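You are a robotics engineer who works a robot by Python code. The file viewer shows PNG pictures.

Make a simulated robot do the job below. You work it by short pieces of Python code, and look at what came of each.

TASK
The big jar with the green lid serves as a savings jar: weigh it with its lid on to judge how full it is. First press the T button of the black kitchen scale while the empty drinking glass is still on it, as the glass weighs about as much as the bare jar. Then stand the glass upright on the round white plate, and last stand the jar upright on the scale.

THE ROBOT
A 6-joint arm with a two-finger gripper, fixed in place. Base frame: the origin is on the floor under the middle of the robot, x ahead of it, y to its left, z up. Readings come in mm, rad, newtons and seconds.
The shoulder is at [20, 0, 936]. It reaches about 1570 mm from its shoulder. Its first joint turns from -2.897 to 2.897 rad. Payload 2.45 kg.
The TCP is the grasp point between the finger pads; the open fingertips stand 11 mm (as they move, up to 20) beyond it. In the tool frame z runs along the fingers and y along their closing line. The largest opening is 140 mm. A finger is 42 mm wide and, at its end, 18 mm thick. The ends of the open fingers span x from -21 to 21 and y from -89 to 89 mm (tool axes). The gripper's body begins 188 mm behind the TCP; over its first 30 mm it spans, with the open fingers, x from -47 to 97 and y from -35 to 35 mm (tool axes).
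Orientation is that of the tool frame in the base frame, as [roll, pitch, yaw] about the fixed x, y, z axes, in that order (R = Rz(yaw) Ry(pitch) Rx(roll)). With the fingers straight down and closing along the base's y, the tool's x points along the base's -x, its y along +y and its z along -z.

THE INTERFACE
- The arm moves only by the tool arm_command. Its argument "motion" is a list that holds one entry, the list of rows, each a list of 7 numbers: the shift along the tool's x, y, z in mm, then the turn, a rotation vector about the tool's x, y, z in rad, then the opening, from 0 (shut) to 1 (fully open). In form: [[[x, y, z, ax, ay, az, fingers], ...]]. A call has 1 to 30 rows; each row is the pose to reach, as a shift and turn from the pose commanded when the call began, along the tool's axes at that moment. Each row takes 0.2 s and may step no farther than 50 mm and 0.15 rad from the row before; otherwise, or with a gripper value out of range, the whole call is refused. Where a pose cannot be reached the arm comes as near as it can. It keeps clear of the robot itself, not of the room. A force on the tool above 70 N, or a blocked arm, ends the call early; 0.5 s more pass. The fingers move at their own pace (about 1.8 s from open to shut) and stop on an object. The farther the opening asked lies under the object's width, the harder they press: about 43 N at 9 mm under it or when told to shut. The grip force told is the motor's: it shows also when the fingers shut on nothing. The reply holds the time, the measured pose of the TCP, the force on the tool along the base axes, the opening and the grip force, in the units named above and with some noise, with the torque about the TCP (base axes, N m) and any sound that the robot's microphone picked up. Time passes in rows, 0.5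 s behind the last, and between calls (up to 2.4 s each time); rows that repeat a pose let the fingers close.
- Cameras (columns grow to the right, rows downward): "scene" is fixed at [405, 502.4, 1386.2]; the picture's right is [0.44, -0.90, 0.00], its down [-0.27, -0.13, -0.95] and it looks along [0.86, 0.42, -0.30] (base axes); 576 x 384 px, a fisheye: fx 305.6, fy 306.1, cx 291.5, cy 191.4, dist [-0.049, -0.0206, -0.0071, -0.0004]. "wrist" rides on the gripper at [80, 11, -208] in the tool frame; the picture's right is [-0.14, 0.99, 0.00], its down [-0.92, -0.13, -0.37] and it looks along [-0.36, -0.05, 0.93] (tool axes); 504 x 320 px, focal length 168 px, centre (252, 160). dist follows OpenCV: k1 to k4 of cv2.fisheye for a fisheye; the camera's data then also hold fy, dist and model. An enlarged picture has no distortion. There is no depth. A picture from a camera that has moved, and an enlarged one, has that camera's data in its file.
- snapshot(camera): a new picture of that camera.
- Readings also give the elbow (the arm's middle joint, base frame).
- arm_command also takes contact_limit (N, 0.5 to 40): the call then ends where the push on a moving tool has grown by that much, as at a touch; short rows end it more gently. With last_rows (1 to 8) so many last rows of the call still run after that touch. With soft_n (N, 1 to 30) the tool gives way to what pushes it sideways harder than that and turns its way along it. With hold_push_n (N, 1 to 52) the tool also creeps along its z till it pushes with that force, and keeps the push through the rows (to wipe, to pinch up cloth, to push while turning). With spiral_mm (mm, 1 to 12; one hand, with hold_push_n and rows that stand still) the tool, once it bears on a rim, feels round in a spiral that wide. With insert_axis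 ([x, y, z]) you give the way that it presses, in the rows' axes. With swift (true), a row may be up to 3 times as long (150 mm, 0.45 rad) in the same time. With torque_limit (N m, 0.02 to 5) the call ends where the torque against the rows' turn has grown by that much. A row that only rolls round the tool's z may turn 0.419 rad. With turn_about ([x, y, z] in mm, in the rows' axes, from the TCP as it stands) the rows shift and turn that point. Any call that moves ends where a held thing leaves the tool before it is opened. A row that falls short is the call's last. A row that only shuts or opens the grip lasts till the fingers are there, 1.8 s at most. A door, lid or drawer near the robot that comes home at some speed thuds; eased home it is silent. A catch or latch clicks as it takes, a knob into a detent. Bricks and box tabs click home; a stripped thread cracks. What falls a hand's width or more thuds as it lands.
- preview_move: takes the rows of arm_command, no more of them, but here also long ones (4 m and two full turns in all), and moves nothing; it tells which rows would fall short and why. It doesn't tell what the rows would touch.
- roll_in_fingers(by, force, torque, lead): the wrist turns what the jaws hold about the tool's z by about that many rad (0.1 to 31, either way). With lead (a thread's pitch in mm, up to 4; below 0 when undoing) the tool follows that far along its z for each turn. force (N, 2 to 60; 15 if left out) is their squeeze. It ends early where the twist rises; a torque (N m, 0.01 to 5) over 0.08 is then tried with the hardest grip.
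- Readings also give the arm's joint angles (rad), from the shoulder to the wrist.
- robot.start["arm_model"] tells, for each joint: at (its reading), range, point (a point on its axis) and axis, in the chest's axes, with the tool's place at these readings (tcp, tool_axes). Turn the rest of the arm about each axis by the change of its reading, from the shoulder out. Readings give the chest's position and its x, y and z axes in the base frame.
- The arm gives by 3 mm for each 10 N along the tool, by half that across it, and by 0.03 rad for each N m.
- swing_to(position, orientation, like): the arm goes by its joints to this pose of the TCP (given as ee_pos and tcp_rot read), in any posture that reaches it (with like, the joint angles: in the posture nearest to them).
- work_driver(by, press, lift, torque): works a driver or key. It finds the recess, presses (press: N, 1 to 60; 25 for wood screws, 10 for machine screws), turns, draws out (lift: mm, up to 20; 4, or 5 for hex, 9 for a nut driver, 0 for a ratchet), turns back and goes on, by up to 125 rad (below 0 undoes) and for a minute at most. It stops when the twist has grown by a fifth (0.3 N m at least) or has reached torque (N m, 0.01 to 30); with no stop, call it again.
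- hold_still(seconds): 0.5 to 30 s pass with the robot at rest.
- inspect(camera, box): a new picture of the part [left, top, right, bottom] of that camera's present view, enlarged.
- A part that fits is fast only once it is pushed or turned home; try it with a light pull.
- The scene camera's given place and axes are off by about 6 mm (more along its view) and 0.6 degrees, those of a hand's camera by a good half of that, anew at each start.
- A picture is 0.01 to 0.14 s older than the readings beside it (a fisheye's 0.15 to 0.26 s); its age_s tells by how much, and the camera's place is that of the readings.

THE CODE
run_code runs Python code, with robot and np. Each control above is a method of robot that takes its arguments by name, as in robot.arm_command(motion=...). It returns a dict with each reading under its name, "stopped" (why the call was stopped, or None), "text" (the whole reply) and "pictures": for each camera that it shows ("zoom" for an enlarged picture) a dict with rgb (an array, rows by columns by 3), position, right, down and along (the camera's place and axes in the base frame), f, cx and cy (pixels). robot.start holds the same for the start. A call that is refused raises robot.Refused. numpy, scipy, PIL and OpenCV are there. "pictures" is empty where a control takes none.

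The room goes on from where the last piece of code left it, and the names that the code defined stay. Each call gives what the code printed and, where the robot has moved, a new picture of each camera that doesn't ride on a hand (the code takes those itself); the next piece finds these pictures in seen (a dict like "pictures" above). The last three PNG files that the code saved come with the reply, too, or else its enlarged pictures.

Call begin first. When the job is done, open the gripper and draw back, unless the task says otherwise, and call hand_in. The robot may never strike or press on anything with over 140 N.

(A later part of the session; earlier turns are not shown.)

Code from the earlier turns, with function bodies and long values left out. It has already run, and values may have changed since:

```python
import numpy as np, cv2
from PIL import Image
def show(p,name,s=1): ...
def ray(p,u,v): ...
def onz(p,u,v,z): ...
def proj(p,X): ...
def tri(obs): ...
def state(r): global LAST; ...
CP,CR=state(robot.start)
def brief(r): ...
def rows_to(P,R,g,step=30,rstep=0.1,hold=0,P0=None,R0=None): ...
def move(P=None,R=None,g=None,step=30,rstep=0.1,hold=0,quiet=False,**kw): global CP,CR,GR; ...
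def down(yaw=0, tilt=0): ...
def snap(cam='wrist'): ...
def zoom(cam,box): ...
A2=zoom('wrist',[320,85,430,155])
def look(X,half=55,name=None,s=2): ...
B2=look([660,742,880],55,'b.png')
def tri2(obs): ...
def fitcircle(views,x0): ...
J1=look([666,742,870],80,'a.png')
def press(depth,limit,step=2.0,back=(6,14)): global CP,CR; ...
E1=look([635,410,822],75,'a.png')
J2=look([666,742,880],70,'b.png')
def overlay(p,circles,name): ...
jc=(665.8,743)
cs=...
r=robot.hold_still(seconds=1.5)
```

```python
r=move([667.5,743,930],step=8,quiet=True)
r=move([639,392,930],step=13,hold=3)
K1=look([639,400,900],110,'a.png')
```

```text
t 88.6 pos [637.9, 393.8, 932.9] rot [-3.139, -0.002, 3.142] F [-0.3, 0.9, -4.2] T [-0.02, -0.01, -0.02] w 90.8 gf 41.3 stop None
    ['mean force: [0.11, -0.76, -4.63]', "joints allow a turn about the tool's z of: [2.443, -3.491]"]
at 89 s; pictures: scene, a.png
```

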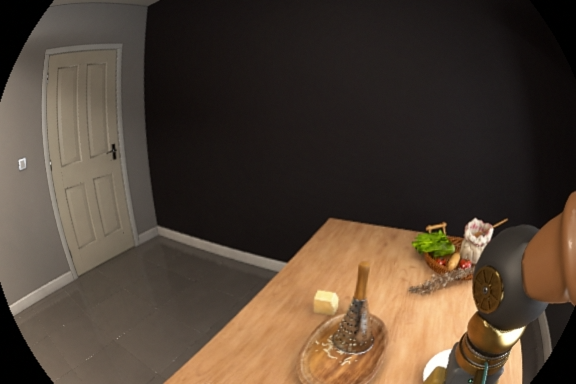

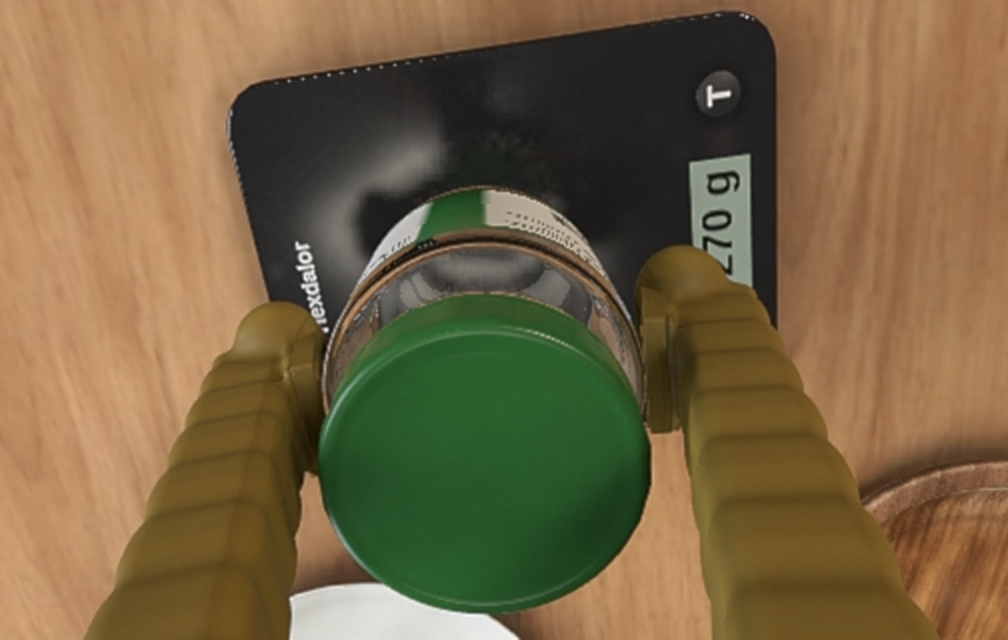

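```python
r=move([639,391,900],step=6,hold=2,contact_limit=4)
r=move([639,391,876],step=1.0,contact_limit=4)
r=robot.hold_still(seconds=0.8); brief(r)
for i in range(5):
    if r['mean force'][2]>-1.2: break
    r=move(CP+[0,0,-0.5],hold=4,quiet=True)
    r=robot.hold_still(seconds=0.8); print(r['ee_pos'],r['mean force'],r['torque'])
K2=look([639,400,880],110,'a.png')
```

```text
t 90.3 pos [638.2, 392.3, 900.9] rot [-3.139, -0.002, 3.142] F [0.0, -0.1, -4.9] T [-0.01, -0.01, 0.03] w 90.8 gf 42.0 stop None
    ['mean force: [0.19, -0.42, -4.85]', "joints allow a turn about the tool's z of: [2.443, -3.491]"]
t 95.1 pos [638.6, 391.3, 882.1] rot [-3.139, -0.002, 3.142] F [-0.1, -0.3, -3.9] T [-0.05, 0.02, -0.03] w 90.8 gf 41.8 stop stopped in row 21: the force on the tool changed by as much as was asked; the commanded pose now lies on the row's line, as far along as the tool got
    ["joints allow a turn about the tool's z of: [2.443, -3.491]", "stopped in row 21: the force on the tool changed by as much as was asked; the commanded pose now lies on the row's line, as far along as the tool got"]
t 95.9 pos [638.6, 391.4, 882.1] rot [-3.139, -0.002, 3.142] F [-0.4, -0.1, -4.4] T [-0.04, 0.0, 0.01] w 90.8 gf 41.4 stop None
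    ['mean force: [-0.04, -0.03, -4.85]']
[638.7, 391.4, 881.9] [-0.23, 0.34, -2.66] [-0.03, -0.03, 0.02]
[638.7, 391.4, 881.9] [-0.12, 0.12, -2.6] [0.01, -0.01, 0.0]
[638.7, 391.4, 881.9] [-0.08, -0.09, -3.02] [0.01, -0.02, 0.02]
[638.7, 390.8, 881.9] [0.02, -0.7, 0.97] [0.0, 0.01, -0.01]
at 104 s; pictures: scene, a.png
```

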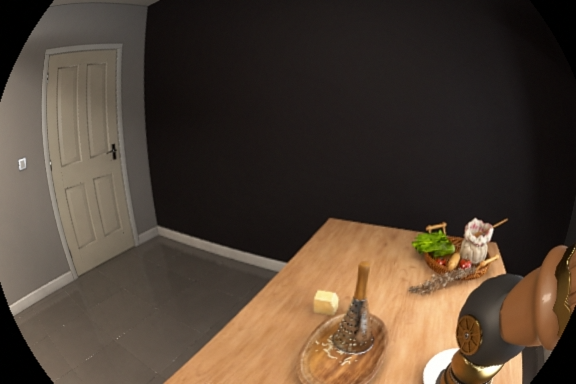

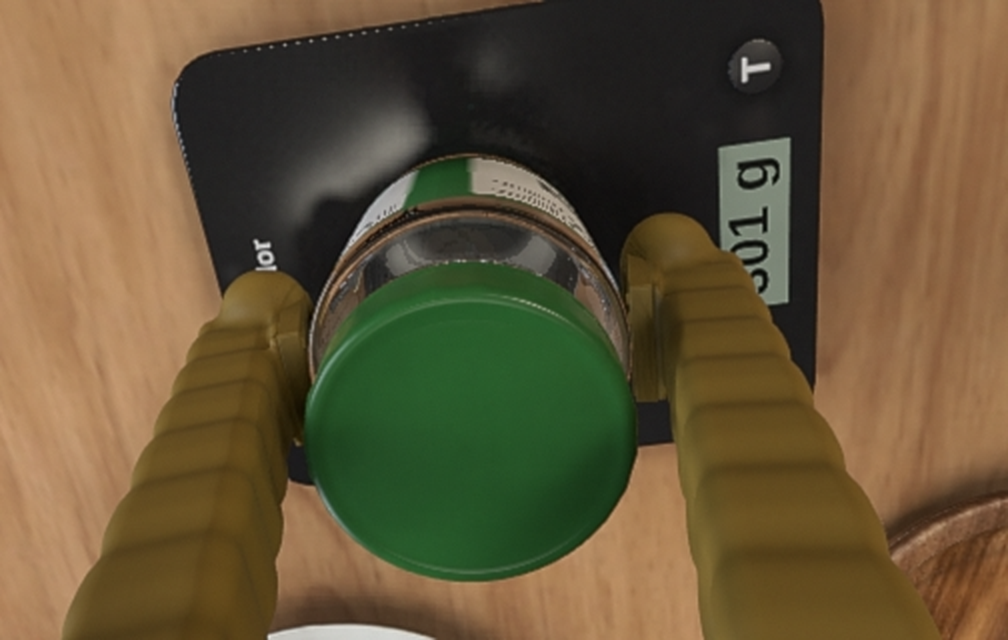

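```python
r=move(g=97/140,hold=3)
r=move(g=1,hold=3)
r=move(CP+[0,0,110],step=12,quiet=True)
r=move([600,430,1090],step=20,hold=3)
r=robot.hold_still(seconds=2); brief(r)
K3=look([645,405,850],65,'a.png')
w=snap();show(w,'w.png',2)
K4=look([891,299,850],45,'c.png')
```

```text
t 105.4 pos [638.7, 390.9, 881.6] rot [-3.139, -0.002, 3.142] F [1.2, -0.2, 0.2] T [-0.04, 0.01, -0.01] w 96.8 gf 0.0 stop None
    ['mean force: [-0.25, -0.13, -0.37]', "joints allow a turn about the tool's z of: [2.443, -3.491]"]
t 107.2 pos [638.9, 391.0, 882.4] rot [-3.139, -0.002, 3.142] F [-0.1, 0.2, 0.3] T [-0.03, 0.01, -0.01] w 139.6 gf 0.1 stop None
    ['mean force: [-0.01, 0.13, -0.09]', "joints allow a turn about the tool's z of: [2.443, -3.491]"]
t 112.0 pos [599.7, 431.0, 1089.4] rot [3.14, -0.002, -3.141] F [0.2, 0.7, -0.7] T [0.0, 0.0, 0.01] w 139.6 gf 0.1 stop None
    ['mean force: [-0.14, 0.18, 0.12]', "joints allow a turn about the tool's z of: [2.269, -3.491]"]
t 114.0 pos [599.7, 430.9, 1089.3] rot [3.14, -0.004, -3.141] F [-0.1, -0.3, 0.5] T [-0.01, 0.01, -0.01] w 139.6 gf 0.2 stop None
    ['mean force: [0.19, 0.21, 0.07]']
at 114 s; pictures: scene, a.png, w.png, c.png
```

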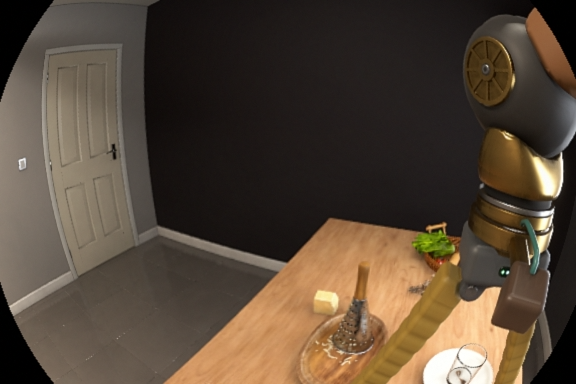

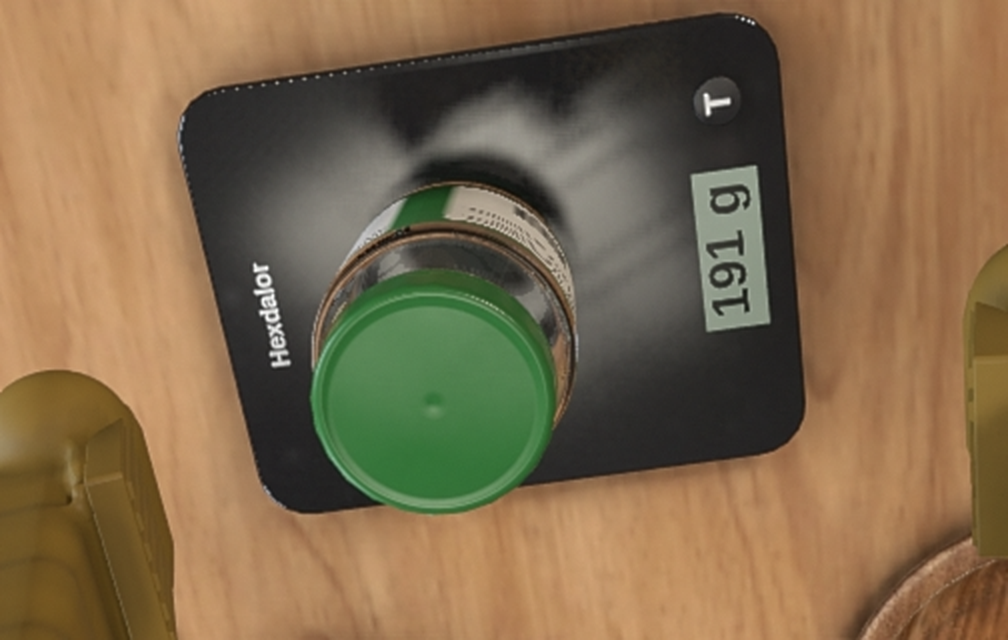

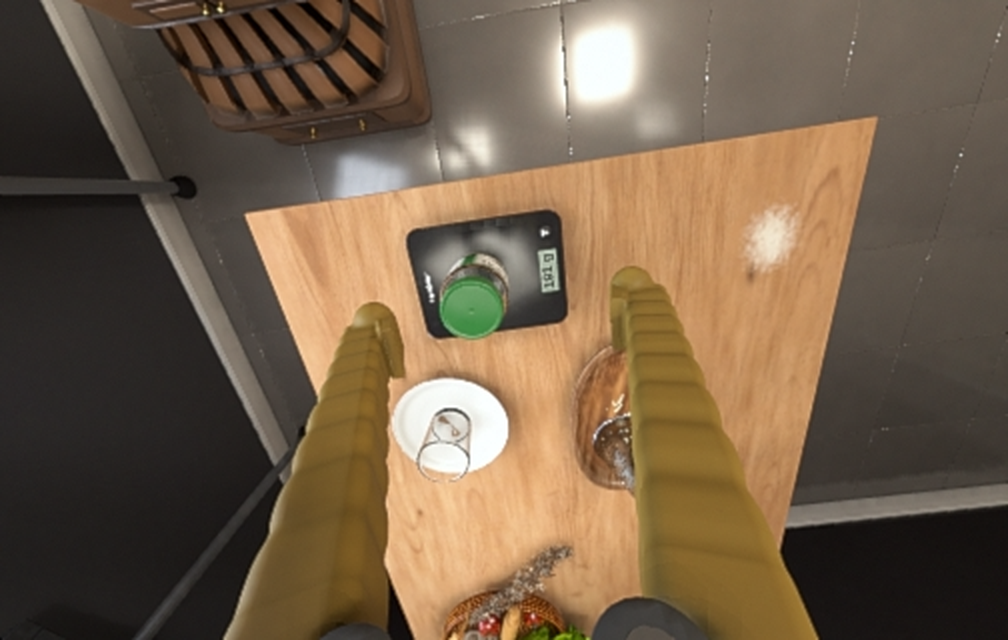

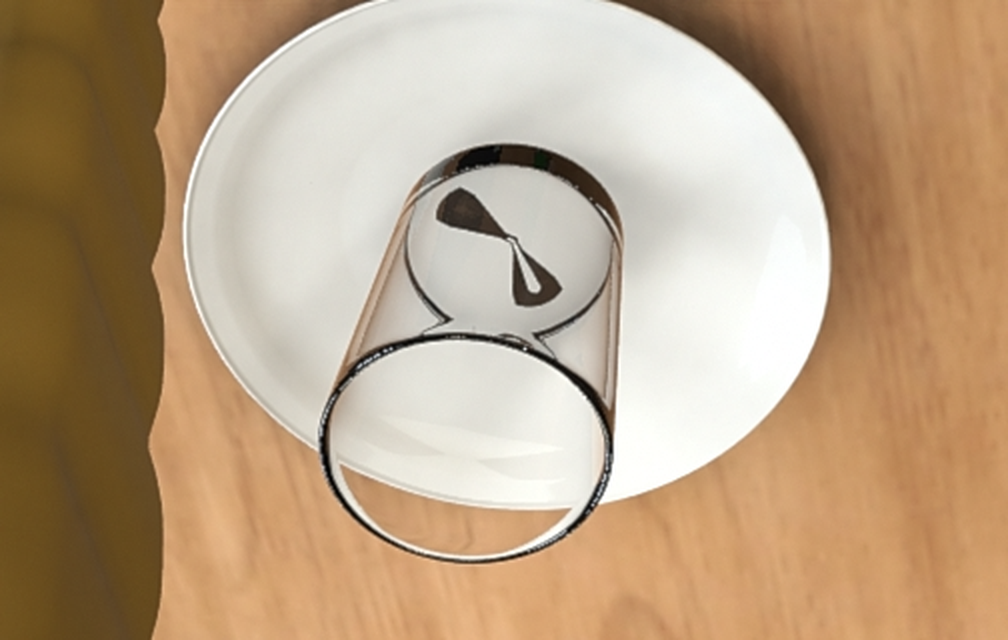

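```python
r=move([560,430,1140],step=20,hold=2)
r=robot.hold_still(seconds=2); brief(r)
K5=look([720,380,850],75,'a.png')
```

```text
t 115.3 pos [560.5, 430.3, 1138.6] rot [3.138, -0.002, -3.141] F [-0.4, 0.2, 0.0] T [0.01, 0.0, 0.0] w 139.6 gf 0.1 stop None
    ['mean force: [-0.33, 0.17, 0.3]', "joints allow a turn about the tool's z of: [2.269, -3.665]"]
t 117.3 pos [560.7, 430.2, 1138.5] rot [3.14, -0.004, -3.141] F [0.8, -0.1, 0.4] T [-0.01, -0.02, 0.01] w 139.6 gf 0.1 stop None
    ['mean force: [-0.11, 0.09, -0.11]']
at 117 s; pictures: scene, a.png
```

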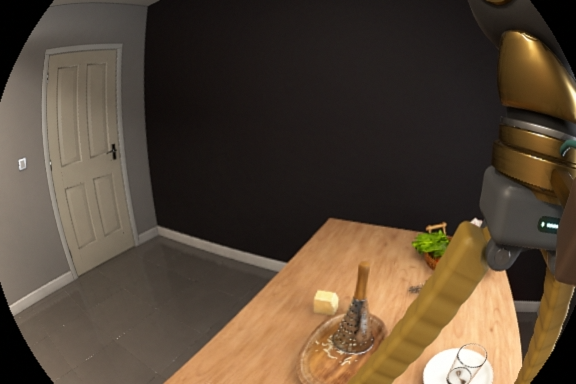

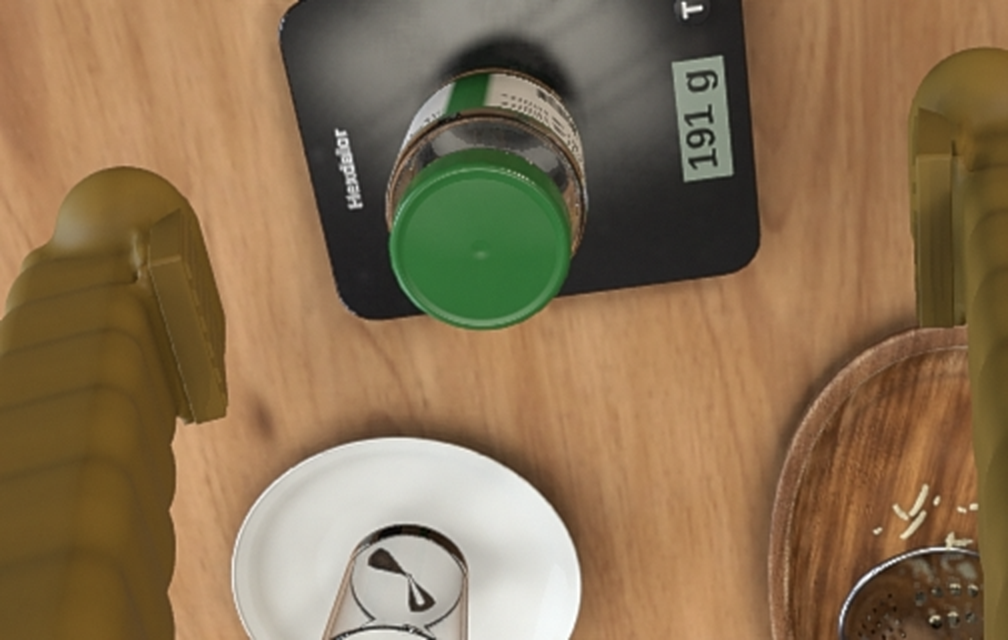

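Request:
hand_in()

```text
Handed in.
```

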